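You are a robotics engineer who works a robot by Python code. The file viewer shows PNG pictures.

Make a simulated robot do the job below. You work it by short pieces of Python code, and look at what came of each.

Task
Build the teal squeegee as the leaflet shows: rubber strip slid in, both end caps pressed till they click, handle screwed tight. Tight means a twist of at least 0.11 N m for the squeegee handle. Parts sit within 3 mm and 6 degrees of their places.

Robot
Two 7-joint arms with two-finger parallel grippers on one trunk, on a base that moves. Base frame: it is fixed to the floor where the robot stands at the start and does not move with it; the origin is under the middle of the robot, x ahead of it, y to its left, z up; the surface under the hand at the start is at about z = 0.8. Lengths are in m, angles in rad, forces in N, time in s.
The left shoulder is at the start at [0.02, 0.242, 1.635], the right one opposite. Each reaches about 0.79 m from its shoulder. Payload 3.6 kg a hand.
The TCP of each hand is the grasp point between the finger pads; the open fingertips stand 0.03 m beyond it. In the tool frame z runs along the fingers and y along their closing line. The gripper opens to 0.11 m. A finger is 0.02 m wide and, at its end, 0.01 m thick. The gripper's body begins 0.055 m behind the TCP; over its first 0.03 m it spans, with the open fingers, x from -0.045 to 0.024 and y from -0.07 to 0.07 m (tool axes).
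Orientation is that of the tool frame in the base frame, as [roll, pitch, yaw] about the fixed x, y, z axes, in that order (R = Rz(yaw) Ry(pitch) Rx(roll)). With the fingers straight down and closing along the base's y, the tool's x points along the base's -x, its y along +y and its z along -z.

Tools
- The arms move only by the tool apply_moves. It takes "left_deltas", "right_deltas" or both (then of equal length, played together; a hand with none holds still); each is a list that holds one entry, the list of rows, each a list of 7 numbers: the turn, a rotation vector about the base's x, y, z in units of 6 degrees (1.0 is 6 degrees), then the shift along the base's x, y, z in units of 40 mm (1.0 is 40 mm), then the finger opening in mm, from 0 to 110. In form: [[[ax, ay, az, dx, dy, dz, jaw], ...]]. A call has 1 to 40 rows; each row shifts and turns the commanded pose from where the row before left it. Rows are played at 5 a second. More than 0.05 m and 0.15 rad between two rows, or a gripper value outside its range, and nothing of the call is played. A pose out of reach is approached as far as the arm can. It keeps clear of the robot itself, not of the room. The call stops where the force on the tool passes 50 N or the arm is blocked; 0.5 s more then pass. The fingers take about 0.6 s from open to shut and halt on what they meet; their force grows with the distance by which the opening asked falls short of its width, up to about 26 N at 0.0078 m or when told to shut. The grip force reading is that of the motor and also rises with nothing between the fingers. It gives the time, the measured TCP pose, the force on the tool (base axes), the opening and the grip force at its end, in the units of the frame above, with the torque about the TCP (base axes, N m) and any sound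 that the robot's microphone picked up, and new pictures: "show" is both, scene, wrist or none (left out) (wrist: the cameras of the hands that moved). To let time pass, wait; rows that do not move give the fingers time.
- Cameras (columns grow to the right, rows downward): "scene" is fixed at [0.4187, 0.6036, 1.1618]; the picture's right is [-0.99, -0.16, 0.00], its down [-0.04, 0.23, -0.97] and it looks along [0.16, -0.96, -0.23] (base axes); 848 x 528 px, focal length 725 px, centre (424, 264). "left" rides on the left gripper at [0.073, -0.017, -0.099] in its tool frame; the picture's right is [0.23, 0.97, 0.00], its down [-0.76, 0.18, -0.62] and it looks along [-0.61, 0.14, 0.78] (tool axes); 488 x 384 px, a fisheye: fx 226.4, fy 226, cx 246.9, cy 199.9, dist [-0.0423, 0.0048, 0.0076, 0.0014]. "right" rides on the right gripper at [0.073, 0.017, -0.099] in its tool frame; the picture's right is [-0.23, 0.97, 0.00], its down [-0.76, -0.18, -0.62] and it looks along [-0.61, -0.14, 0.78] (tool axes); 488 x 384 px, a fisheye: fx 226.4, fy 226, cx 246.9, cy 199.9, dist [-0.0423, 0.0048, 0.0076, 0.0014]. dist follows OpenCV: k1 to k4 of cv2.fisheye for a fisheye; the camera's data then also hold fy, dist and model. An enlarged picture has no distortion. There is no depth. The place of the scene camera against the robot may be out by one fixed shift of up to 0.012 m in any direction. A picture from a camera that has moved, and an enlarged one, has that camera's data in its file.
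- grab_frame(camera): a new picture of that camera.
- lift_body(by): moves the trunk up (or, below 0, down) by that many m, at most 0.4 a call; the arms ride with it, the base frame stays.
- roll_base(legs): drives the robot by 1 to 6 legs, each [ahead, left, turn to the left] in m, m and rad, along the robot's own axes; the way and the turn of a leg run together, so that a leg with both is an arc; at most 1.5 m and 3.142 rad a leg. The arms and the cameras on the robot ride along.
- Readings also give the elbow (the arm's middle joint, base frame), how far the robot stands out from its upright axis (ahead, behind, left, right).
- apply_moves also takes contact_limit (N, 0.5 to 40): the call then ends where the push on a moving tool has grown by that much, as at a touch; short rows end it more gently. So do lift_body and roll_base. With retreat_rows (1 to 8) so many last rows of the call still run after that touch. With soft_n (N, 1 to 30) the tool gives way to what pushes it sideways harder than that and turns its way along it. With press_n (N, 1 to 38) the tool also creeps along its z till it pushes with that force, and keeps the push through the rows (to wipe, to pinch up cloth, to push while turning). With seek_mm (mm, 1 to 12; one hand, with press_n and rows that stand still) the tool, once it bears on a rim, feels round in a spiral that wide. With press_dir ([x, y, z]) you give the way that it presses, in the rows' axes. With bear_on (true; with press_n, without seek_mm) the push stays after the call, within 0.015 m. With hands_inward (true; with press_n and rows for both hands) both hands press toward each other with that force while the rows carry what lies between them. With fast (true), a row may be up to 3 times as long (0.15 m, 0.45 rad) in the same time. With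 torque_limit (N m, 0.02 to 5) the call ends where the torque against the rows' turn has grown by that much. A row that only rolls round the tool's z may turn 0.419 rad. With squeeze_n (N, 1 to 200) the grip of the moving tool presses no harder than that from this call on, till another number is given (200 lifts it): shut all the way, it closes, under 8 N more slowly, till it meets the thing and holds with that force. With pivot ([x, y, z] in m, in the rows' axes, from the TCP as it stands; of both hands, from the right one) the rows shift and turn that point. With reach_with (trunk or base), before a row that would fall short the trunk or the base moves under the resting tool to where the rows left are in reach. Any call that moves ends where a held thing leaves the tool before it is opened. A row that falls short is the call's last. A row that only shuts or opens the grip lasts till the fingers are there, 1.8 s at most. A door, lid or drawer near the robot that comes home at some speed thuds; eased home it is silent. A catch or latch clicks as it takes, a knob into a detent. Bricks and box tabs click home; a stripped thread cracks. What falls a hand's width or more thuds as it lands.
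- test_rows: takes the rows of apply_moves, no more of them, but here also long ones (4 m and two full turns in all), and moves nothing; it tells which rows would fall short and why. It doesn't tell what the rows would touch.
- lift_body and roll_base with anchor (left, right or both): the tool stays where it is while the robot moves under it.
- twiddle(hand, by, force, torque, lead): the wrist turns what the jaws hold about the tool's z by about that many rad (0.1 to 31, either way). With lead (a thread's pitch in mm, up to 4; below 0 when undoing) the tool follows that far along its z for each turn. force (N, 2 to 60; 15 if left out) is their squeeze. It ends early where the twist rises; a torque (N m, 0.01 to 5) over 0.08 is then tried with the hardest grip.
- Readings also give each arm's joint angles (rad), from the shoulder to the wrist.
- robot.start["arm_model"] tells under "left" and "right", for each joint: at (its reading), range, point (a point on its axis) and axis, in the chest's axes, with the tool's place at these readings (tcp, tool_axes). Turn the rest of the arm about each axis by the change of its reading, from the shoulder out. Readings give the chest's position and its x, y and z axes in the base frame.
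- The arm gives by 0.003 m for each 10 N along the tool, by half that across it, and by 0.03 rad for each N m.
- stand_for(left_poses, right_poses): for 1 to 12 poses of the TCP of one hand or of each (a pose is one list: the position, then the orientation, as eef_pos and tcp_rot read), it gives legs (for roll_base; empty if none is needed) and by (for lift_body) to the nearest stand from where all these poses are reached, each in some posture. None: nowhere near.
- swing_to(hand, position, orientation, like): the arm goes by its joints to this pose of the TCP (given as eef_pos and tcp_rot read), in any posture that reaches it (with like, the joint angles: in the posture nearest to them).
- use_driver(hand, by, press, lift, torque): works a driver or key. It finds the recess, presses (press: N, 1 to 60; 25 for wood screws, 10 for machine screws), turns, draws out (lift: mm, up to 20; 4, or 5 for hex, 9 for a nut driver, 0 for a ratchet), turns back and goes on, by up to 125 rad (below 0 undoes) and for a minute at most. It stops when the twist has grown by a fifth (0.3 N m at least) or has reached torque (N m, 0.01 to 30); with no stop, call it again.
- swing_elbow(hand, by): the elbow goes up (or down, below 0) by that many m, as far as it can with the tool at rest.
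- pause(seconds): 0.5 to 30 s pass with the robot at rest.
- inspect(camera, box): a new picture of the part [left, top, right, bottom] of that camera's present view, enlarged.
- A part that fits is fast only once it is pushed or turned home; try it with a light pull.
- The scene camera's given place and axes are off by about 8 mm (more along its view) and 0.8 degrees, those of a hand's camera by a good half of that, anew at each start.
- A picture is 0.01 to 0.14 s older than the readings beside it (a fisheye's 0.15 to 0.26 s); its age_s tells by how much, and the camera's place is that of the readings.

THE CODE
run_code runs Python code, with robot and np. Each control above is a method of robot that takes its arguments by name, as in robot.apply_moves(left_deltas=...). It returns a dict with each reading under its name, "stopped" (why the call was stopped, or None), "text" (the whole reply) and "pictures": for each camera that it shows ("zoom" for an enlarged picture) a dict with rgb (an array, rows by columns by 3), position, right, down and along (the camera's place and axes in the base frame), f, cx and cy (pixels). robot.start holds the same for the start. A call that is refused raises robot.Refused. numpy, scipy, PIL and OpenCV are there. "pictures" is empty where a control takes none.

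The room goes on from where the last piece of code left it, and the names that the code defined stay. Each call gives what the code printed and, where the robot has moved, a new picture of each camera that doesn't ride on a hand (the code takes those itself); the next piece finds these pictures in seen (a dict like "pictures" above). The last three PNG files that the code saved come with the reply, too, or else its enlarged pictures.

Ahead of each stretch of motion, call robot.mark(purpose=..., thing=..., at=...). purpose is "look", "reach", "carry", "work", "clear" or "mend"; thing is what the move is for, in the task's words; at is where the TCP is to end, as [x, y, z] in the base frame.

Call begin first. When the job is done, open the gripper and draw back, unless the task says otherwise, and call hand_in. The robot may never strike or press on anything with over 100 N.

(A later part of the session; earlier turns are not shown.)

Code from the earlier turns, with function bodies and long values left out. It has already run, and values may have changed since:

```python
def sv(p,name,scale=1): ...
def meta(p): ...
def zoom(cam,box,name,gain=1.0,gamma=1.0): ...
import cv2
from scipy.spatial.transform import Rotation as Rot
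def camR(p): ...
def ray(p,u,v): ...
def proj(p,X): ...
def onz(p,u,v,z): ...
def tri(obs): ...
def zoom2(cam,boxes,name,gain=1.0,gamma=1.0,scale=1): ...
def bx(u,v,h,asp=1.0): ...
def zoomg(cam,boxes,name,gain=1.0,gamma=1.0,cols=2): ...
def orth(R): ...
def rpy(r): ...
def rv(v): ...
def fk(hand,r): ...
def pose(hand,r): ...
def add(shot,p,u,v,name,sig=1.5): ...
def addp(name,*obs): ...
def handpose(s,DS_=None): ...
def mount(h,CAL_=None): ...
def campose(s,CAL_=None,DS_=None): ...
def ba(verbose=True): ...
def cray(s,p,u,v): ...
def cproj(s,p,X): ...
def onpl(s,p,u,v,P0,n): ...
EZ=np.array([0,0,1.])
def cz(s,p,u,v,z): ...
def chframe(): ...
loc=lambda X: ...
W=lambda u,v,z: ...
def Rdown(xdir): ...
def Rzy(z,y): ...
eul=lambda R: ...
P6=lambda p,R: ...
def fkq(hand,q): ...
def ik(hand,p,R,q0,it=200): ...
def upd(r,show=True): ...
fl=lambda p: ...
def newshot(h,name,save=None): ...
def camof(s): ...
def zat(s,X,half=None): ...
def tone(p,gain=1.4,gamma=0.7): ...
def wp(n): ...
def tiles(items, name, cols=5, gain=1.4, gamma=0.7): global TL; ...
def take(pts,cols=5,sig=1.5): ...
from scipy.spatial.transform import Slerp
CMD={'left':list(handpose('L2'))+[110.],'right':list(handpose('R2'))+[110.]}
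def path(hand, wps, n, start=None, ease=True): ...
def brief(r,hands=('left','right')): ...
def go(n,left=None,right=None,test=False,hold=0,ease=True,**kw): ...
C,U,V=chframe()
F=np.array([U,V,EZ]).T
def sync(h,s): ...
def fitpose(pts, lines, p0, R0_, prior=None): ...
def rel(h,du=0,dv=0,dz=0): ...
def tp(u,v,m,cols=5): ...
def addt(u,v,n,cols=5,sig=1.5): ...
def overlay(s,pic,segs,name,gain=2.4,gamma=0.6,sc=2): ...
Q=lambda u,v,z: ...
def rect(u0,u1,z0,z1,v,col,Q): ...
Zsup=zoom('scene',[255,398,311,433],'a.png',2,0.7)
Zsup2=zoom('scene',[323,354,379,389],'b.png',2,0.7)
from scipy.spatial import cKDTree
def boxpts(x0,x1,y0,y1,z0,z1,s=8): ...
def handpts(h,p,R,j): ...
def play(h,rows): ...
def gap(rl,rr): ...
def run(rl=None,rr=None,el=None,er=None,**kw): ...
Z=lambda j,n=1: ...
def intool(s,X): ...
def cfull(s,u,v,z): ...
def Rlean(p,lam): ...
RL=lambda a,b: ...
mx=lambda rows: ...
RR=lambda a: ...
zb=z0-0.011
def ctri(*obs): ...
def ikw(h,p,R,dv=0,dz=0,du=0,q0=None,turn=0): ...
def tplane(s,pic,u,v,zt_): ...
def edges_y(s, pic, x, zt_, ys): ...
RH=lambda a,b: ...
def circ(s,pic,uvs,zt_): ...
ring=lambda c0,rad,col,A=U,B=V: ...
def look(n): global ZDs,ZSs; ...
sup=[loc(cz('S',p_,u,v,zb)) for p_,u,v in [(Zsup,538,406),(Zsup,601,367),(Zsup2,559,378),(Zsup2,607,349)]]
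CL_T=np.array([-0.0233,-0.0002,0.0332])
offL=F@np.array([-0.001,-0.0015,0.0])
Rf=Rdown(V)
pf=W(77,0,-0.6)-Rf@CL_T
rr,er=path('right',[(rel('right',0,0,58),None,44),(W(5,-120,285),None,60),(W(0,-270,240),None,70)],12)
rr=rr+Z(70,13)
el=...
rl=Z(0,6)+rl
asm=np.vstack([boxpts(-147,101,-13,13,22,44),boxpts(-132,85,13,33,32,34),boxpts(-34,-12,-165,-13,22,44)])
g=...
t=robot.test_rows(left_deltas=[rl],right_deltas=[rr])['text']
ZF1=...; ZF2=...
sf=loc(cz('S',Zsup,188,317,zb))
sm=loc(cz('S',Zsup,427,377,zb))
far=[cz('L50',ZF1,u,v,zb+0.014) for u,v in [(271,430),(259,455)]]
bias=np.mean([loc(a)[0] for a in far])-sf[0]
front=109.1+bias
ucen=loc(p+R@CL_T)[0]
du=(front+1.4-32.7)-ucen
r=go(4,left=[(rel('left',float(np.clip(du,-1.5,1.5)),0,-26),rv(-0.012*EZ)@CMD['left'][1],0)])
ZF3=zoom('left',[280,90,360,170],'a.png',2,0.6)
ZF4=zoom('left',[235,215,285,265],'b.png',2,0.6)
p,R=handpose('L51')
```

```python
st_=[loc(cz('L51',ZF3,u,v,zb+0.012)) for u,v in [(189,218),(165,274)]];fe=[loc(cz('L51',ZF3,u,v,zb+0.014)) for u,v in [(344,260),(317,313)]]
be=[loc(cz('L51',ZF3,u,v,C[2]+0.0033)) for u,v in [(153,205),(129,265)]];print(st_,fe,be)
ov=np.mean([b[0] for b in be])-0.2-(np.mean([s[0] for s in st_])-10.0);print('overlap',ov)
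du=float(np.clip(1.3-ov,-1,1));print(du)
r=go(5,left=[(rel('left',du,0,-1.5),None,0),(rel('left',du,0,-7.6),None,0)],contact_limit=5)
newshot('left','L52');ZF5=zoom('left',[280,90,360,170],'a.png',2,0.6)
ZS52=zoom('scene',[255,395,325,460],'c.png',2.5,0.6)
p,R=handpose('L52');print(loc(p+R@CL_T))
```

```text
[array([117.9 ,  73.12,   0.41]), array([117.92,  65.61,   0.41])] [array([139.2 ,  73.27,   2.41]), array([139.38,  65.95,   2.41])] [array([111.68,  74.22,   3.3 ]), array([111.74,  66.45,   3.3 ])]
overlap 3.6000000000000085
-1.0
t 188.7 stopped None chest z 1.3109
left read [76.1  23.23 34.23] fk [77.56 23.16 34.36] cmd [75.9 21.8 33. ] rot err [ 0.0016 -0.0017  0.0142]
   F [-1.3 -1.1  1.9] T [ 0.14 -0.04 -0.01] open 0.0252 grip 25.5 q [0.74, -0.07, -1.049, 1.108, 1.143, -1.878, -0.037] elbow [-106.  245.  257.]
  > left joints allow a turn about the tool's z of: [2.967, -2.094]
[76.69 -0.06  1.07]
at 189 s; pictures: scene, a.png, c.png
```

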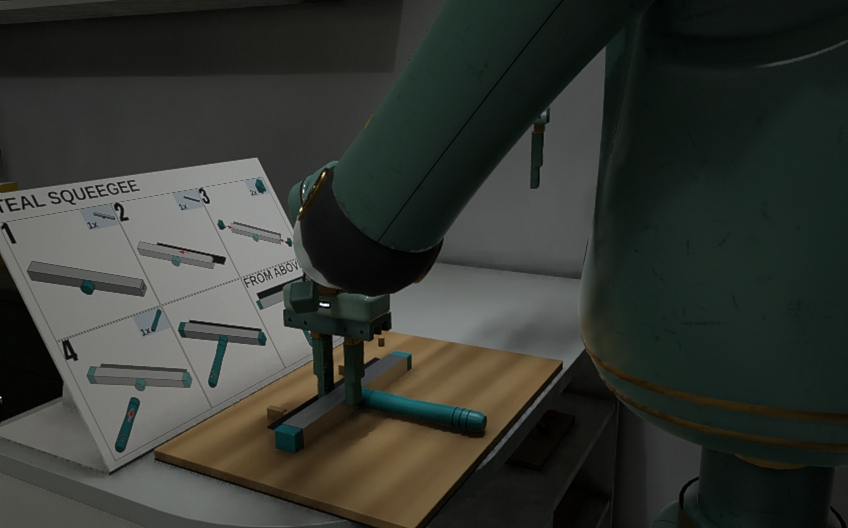

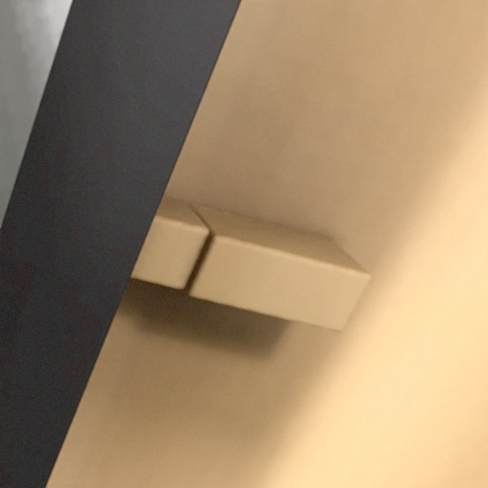

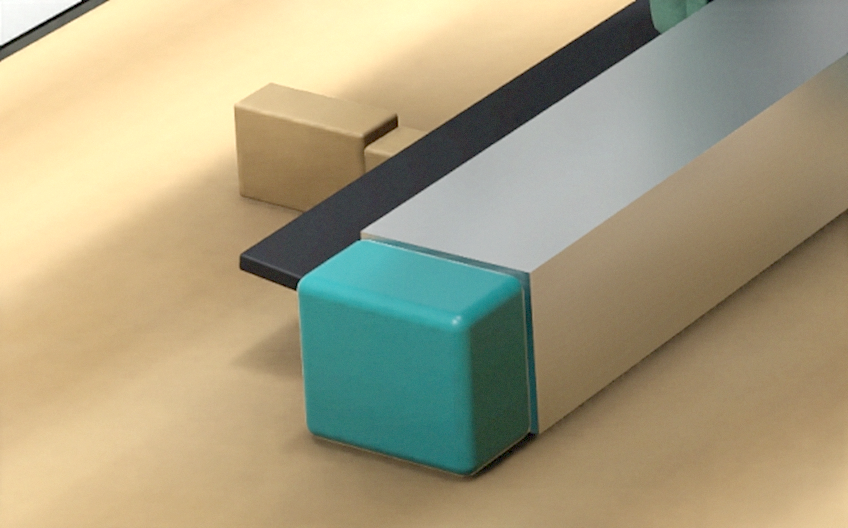

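```python
st_=[loc(cz('L52',ZF5,u,v,zb+0.012)) for u,v in [(209,232),(186,291)]]
be=[loc(cz('L52',ZF5,u,v,zb+0.0141)) for u,v in [(156,216),(131,277)]];print(st_,be)
print('overlap (hand cam)',np.mean([b[0] for b in be])+0.2-(np.mean([s[0] for s in st_])-10.0))
bs=[loc(cz('S',ZS52,u,v,zb+0.0141)) for u,v in [(239,255),(425,132),(600,22)]];ch=[loc(cz('S',ZS52,u,v,zb+0.022)) for u,v in [(361,231),(531,273),(847,54)]];print(bs,ch)
print('step front (top corners)',[loc(cz('S',Zsup,u,v,zb+0.012)) for u,v in [(529,259),(594,216),(421,231)]])
p,R=handpose('L52');print('blade far',ZF4['f']);ZF6=zoom('left',[235,215,285,265],'b.png',2,0.6);ZS53=zoom('scene',[325,335,425,397],'c.png',2.5,0.6)
```

```text
[array([117.5 ,  72.87,   0.41]), array([117.91,  65.22,   0.41])] [array([109.46,  73.66,   2.51]), array([109.46,  65.92,   2.51])]
overlap (hand cam) 1.9549999999999983
[array([110.71, 109.03,   2.51]), array([111.59,  69.5 ,   2.51]), array([111.37,  30.42,   2.51])] [array([ 90.53, 109.2 ,  10.41]), array([ 64.38, 108.93,  10.41]), array([64.81, 38.05, 10.41])]
step front (top corners) [array([108.6 ,  73.85,   0.41]), array([108.72,  66.12,   0.41]), array([118.4 ,  73.67,   0.41])]
blade far 1820.5
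at 189 s; pictures: b.png, c.png
```

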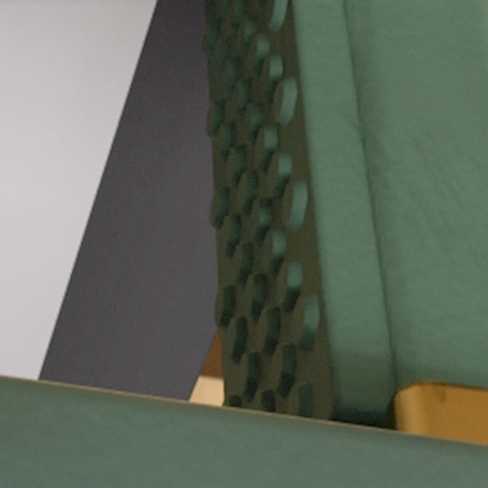

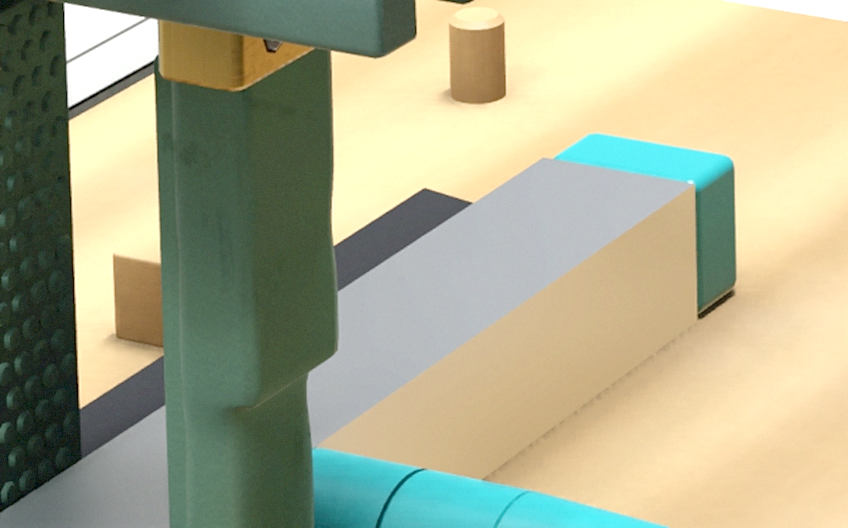

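```python
print('blade right corner',loc(cz('S',ZS53,426,188,zb+0.0141)),'chan',[loc(cz('S',ZS53,u,v,zb+0.022)) for u,v in [(545,157),(694,184)]],'bottom',loc(cz('S',ZS53,697,320,zb)),loc(cz('S',ZS52,538,435,zb)))
print('right rest',[loc(cz('S',Zsup2,u,v,zb+0.012)) for u,v in [(554,251),(604,217)]])
print('hand cam: blade near right rest',loc(cz('L52',ZF6,200,372,zb+0.0141)),'chan edge',loc(cz('L52',ZF6,41,378,zb+0.022)),loc(cz('L52',ZF5,30,135,zb+0.022)))
```

```text
blade right corner [ 111.87 -109.19    2.51] chan [array([  91.65, -110.9 ,   10.41]), array([  66.01, -111.1 ,   10.41])] bottom [  66.11 -111.59  -11.59] [ 64.43 109.19 -11.59]
right rest [array([108.23, -65.57,   0.41]), array([108.44, -73.65,   0.41])]
hand cam: blade near right rest [110.3  -62.44   2.51] chan edge [ 90.84 -57.33  10.41] [89.61 80.39 10.41]
at 189 s; pictures: none, as the robot has not moved
```

```python
Rn=rv(-0.007*EZ)@CMD['left'][1]
r=go(2,left=[(rel('left',-1.1,0,1.0),Rn,0)],ease=False)
newshot('left','L54');ZF7=zoom('left',[280,90,360,170],'a.png',2,0.6)
ZS54=zoom('scene',[255,395,325,460],'b.png',2.5,0.6);ZS55=zoom('scene',[325,335,425,397],'c.png',2.5,0.6)
```

```text
t 189.2 stopped None chest z 1.3109
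left read [76.77 22.83 34.03] fk [76.73 24.43 33.69] cmd [74.8 21.8 34. ] rot err [-0.0001  0.0021  0.0125]
   F [ 1.4 -0.6  1.5] T [ 0.05 -0.1   0.04] open 0.0252 grip 26.0 q [0.738, -0.066, -1.049, 1.112, 1.147, -1.88, -0.044] elbow [-105.  247.  258.]
  > left joints allow a turn about the tool's z of: [2.967, -2.094]
at 189 s; pictures: scene, a.png, b.png, c.png
```

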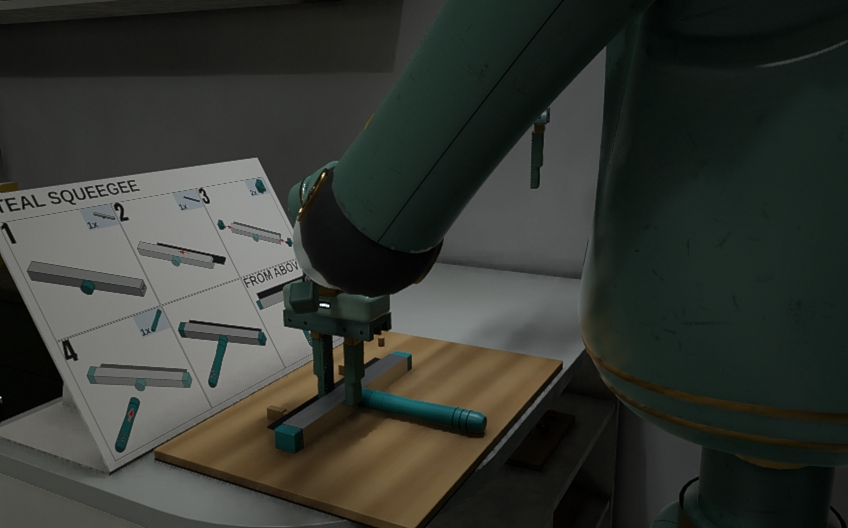

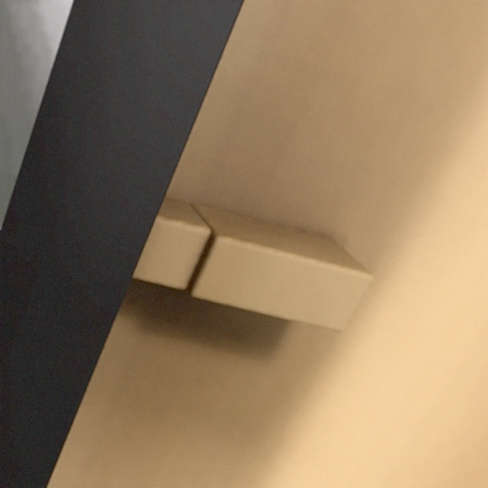

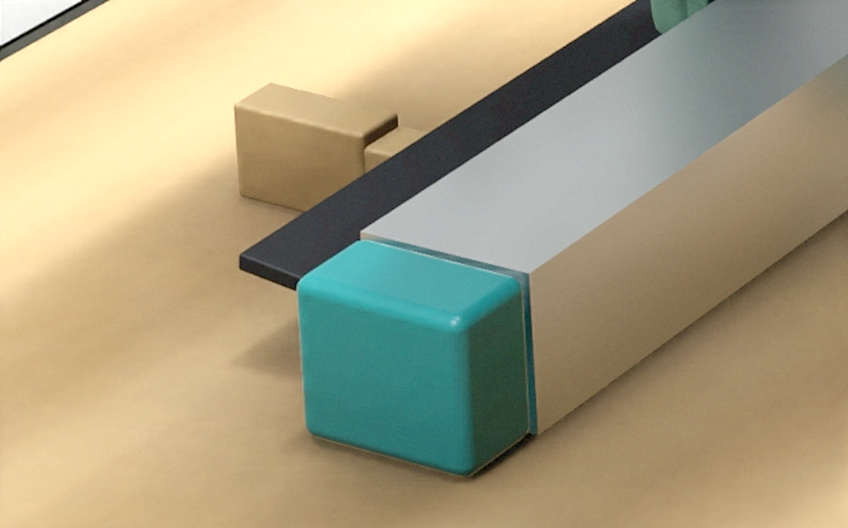

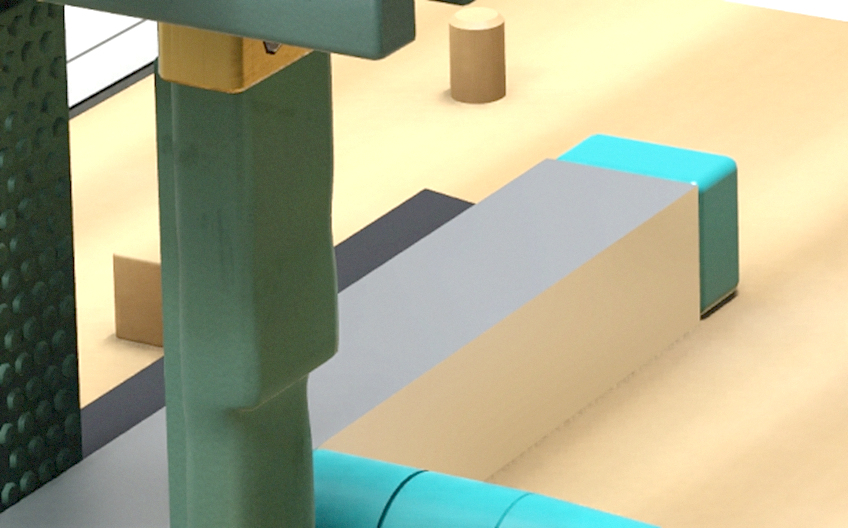

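```python
r=go(2,left=[(rel('left',-0.2,0,1.6),None,0)],ease=False)
newshot('left','L56');ZF8=zoom('left',[280,90,360,170],'a.png',2,0.6)
ZS56=zoom('scene',[255,395,325,460],'b.png',2.5,0.6);ZS57=zoom('scene',[325,335,425,397],'c.png',2.5,0.6)
```

```text
t 190.4 stopped None chest z 1.3109
left read [75.19 22.49 36.03] fk [76.31 23.15 36.42] cmd [74.6 21.8 35.6] rot err [-0.0032  0.004   0.0118]
   F [ 0.4 -1.4 -3.1] T [ 0.05 -0.07  0.  ] open 0.0252 grip 25.7 q [0.738, -0.066, -1.045, 1.121, 1.154, -1.89, -0.038] elbow [-109.  247.  254.]
  > left joints allow a turn about the tool's z of: [2.967, -2.094]
at 190 s; pictures: scene, a.png, b.png, c.png
```

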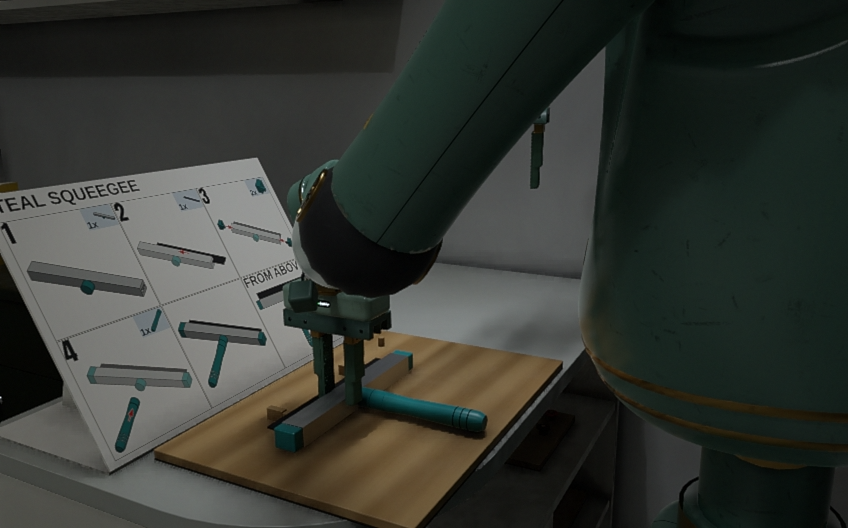

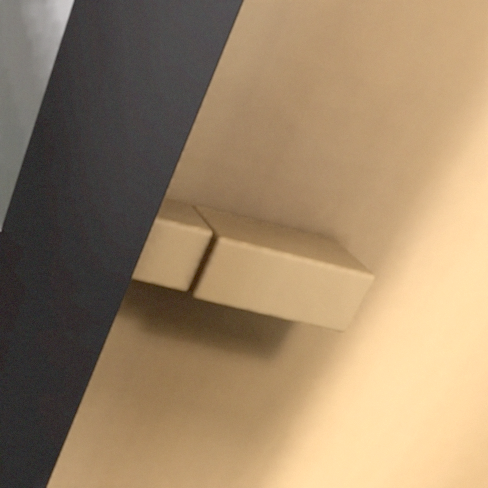

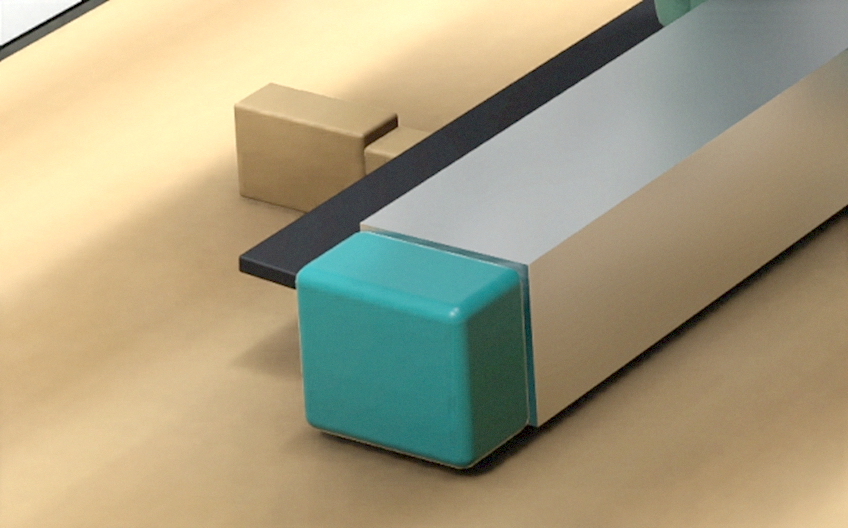

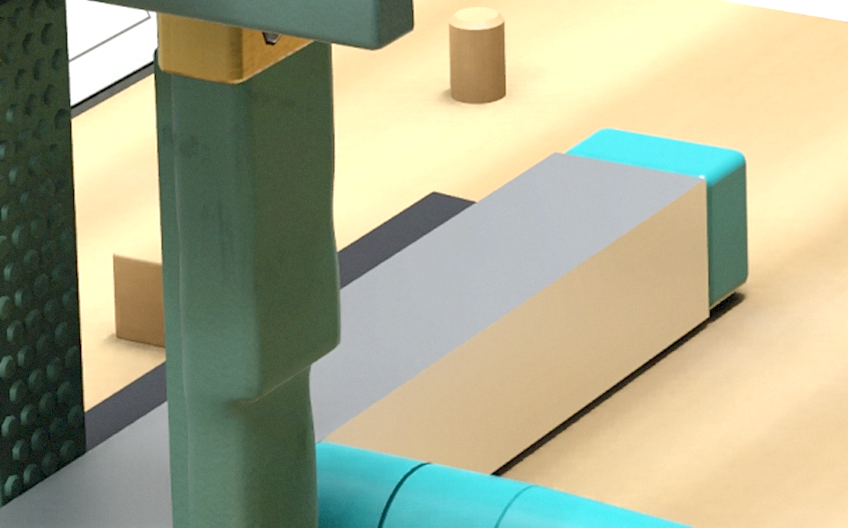

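```python
r=go(2,left=[(rel('left',-0.35,0,-1.8),None,0)],ease=False)
robot.mark(purpose='clear',thing='squeegee',at=fl(W(30,170,215)))
rl,el=path('left',[(rel('left',0,1,30),None,36),(W(62,70,130),None,55),(W(30,170,215),None,70)],12,start=CMD['left'][:2]+[34]);rl=Z(34)+rl
t=robot.test_rows(left_deltas=[rl])['text'];print(t,mx(rl))
if t.startswith('every'):
    r=run(rl,None,el,None)
    newshot('left','L58','l.png')
    ZS58=zoom('scene',[255,395,325,460],'b.png',2.5,0.6);ZS59=zoom('scene',[325,335,425,397],'c.png',2.0,0.6)
```

```text
t 191.2 stopped None chest z 1.3109
left read [74.48 23.3  34.43] fk [76.34 24.41 34.6 ] cmd [74.25 21.8  33.8 ] rot err [-0.0003  0.0037  0.0131]
   F [ 0.3  0.4 -1.6] T [ 0.06 -0.06 -0.02] open 0.0252 grip 26.7 q [0.737, -0.065, -1.047, 1.117, 1.15, -1.885, -0.042] elbow [-109.  242.  257.]
  > left joints allow a turn about the tool's z of: [2.967, -2.094]
every row is in reach (np.float64(0.0), np.float64(0.028))
t 194.4 stopped None chest z 1.3109
left read [ 29.67 173.21 215.53] fk [ 29.67 172.63 214.52] cmd [ 30. 170. 215.] rot err [-0.0022  0.0023  0.0114]
   F [ 0.6 -0.3  0.3] T [-0.01 -0.03 -0.02] open 0.0688 grip 0.1 q [0.97, 0.531, -1.073, 2.009, 2.03, -2.431, 0.607] elbow [-84. 429. 325.]
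right read [  -0.52 -270.76  240.03] fk [  -0.31 -269.6   240.71] cmd [  -0. -270.  240.] rot err [ 0.0019 -0.0002  0.0002]
   F [ 0.3  0.2 -0.6] T [-0.02  0.02  0.01] open 0.0696 grip 0.0 q [1.742, 1.265, -1.902, 2.201, 1.955, -1.637, -0.36] elbow [-190. -482.  490.]
  > left joints allow a turn about the tool's z of: [3.84, -2.618]
at 194 s; pictures: scene, l.png, b.png, c.png
```

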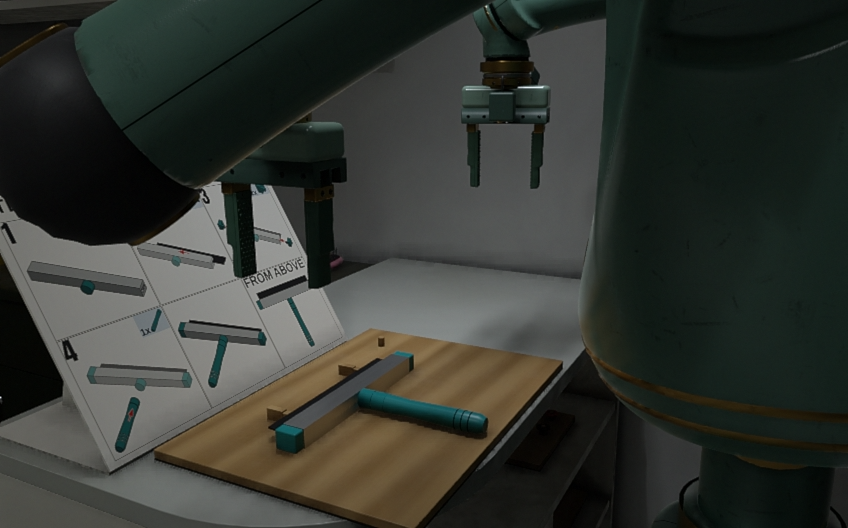

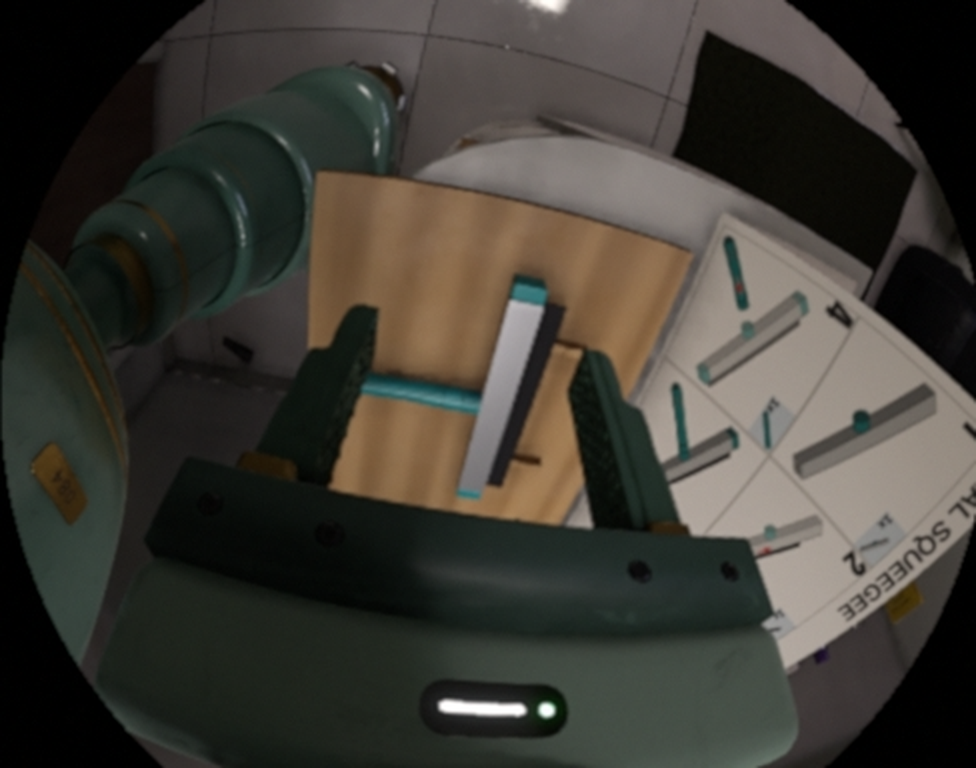

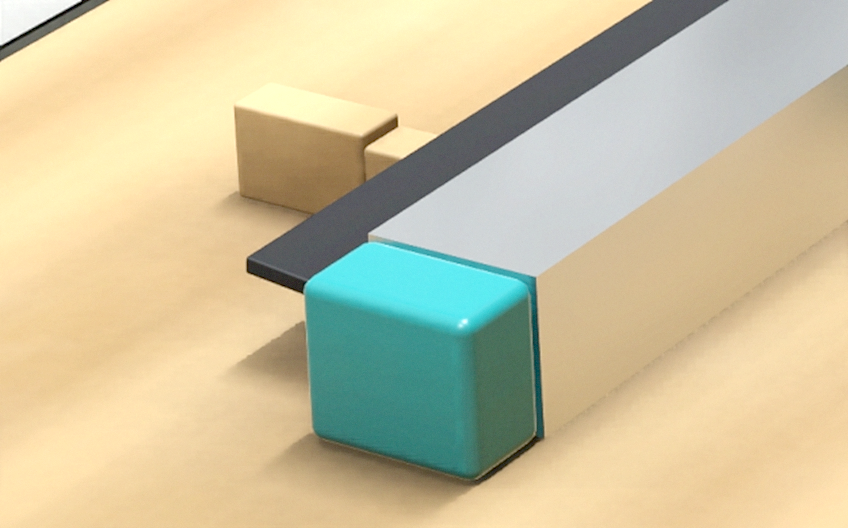

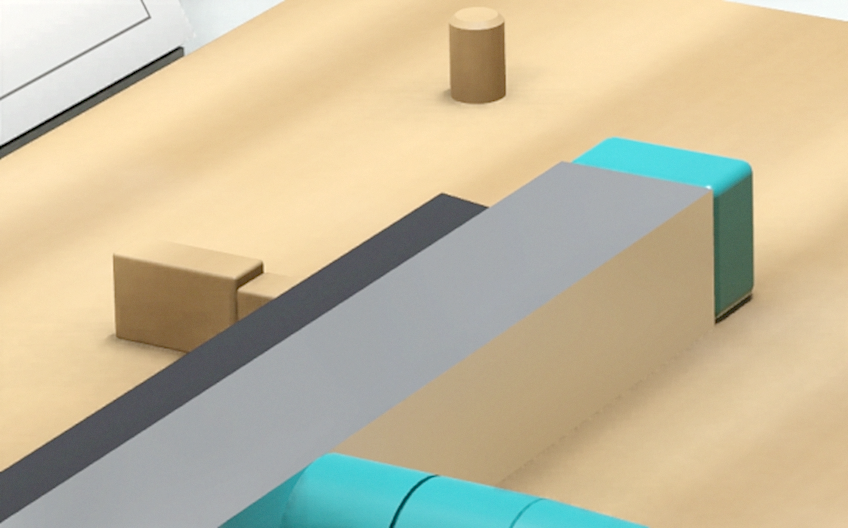

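```python
r=upd(robot.pause(seconds=2),False);print([l for l in r['text'].split('\n') if 'heard' in l])
ZS60=zoom('scene',[255,395,325,460],'b.png',2.5,0.6)
print('change',np.abs(cv2.GaussianBlur(np.array(ZS60['rgb']).astype('f4'),(0,0),2)-cv2.GaussianBlur(np.array(ZS58['rgb']).astype('f4'),(0,0),2)).max())
a=cz('S',ZS58,368,235,zb+0.022);b=cz('S',ZS58,538,277,zb+0.022);c_=cz('S',ZS59,562,161,zb+0.022);d_=cz('S',ZS59,711,188,zb+0.022)
E1=(a+b)/2-0.011*EZ;E2=(c_+d_)/2-0.011*EZ;print(loc(E1),loc(E2))
print('blade corner vs channel end',loc(onpl('S',ZS58,247,267,E1,V))-loc(E1),loc(onpl('S',ZS59,442,193,E2+0.003*V,V))-loc(E2))
print('edge u',loc(cz('S',ZS58,247,260,zb+0.0141)),loc(cz('S',ZS59,442,193,zb+0.0141)))
ZS61=zoom('scene',[260,335,500,465],'a.png',1.8,0.7)
ZL61=zoom('left',[175,125,300,260],'c.png',1.6,0.7)
```

```text
[]
change 1.401226
[ 76.   109.55  -0.59] [  75.72 -110.69   -0.59]
blade corner vs channel end [33.08  0.    2.02] [32.38  3.    3.46]
edge u [108.9  109.67   2.51] [ 108.59 -108.49    2.51]
at 196 s; pictures: scene, b.png, a.png, c.png
```

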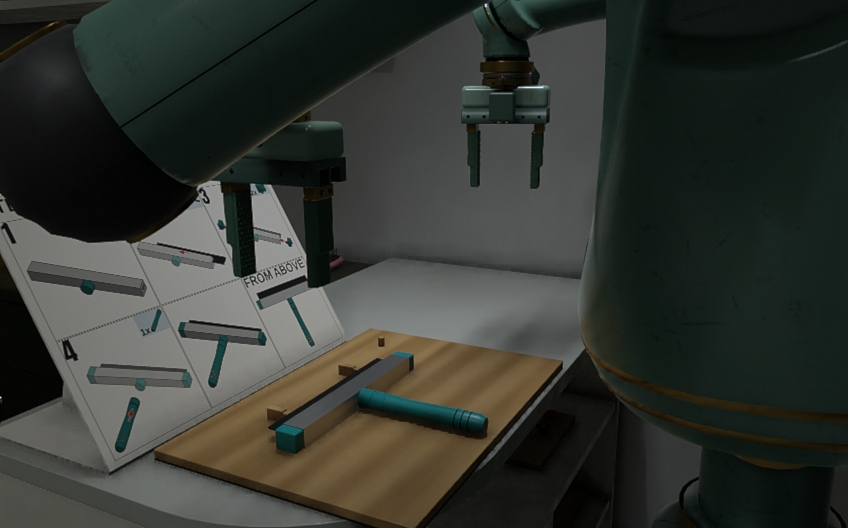

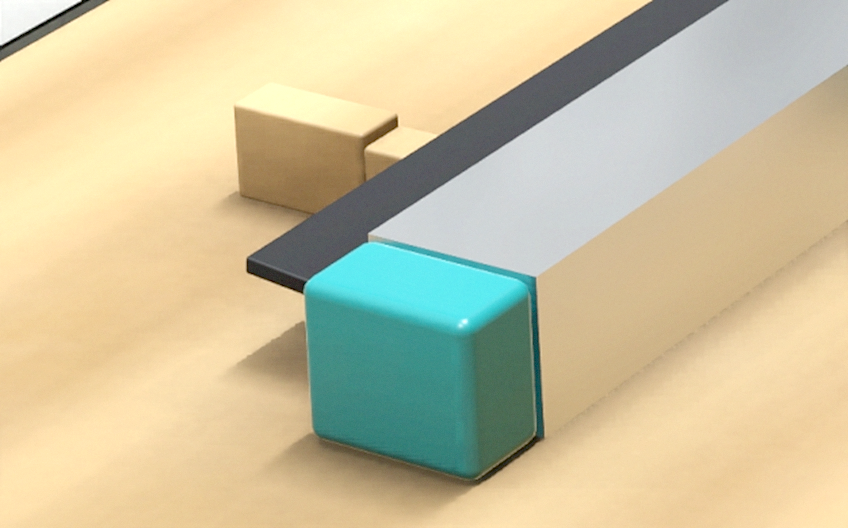

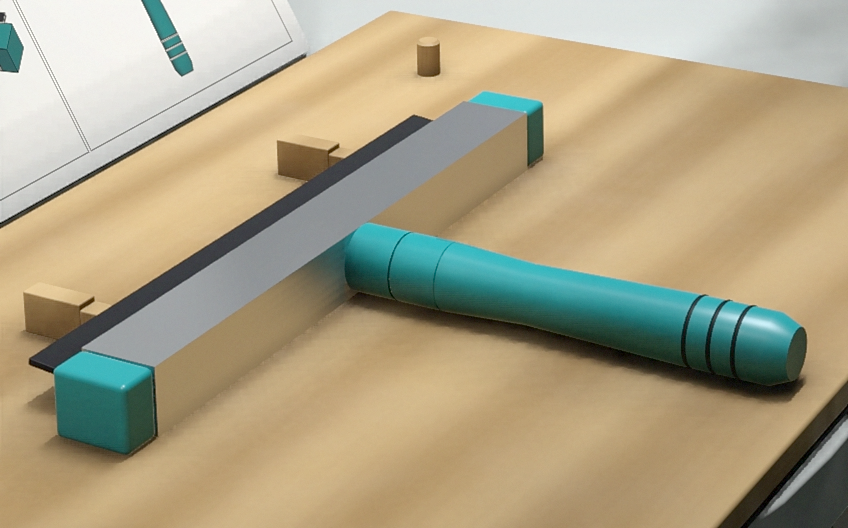

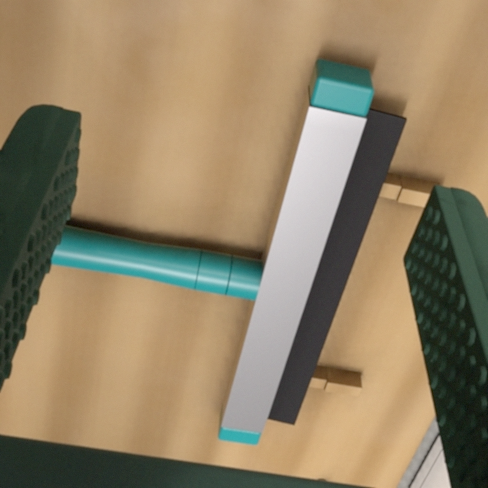

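Request:
hand_in()

```text
Handed in.
```

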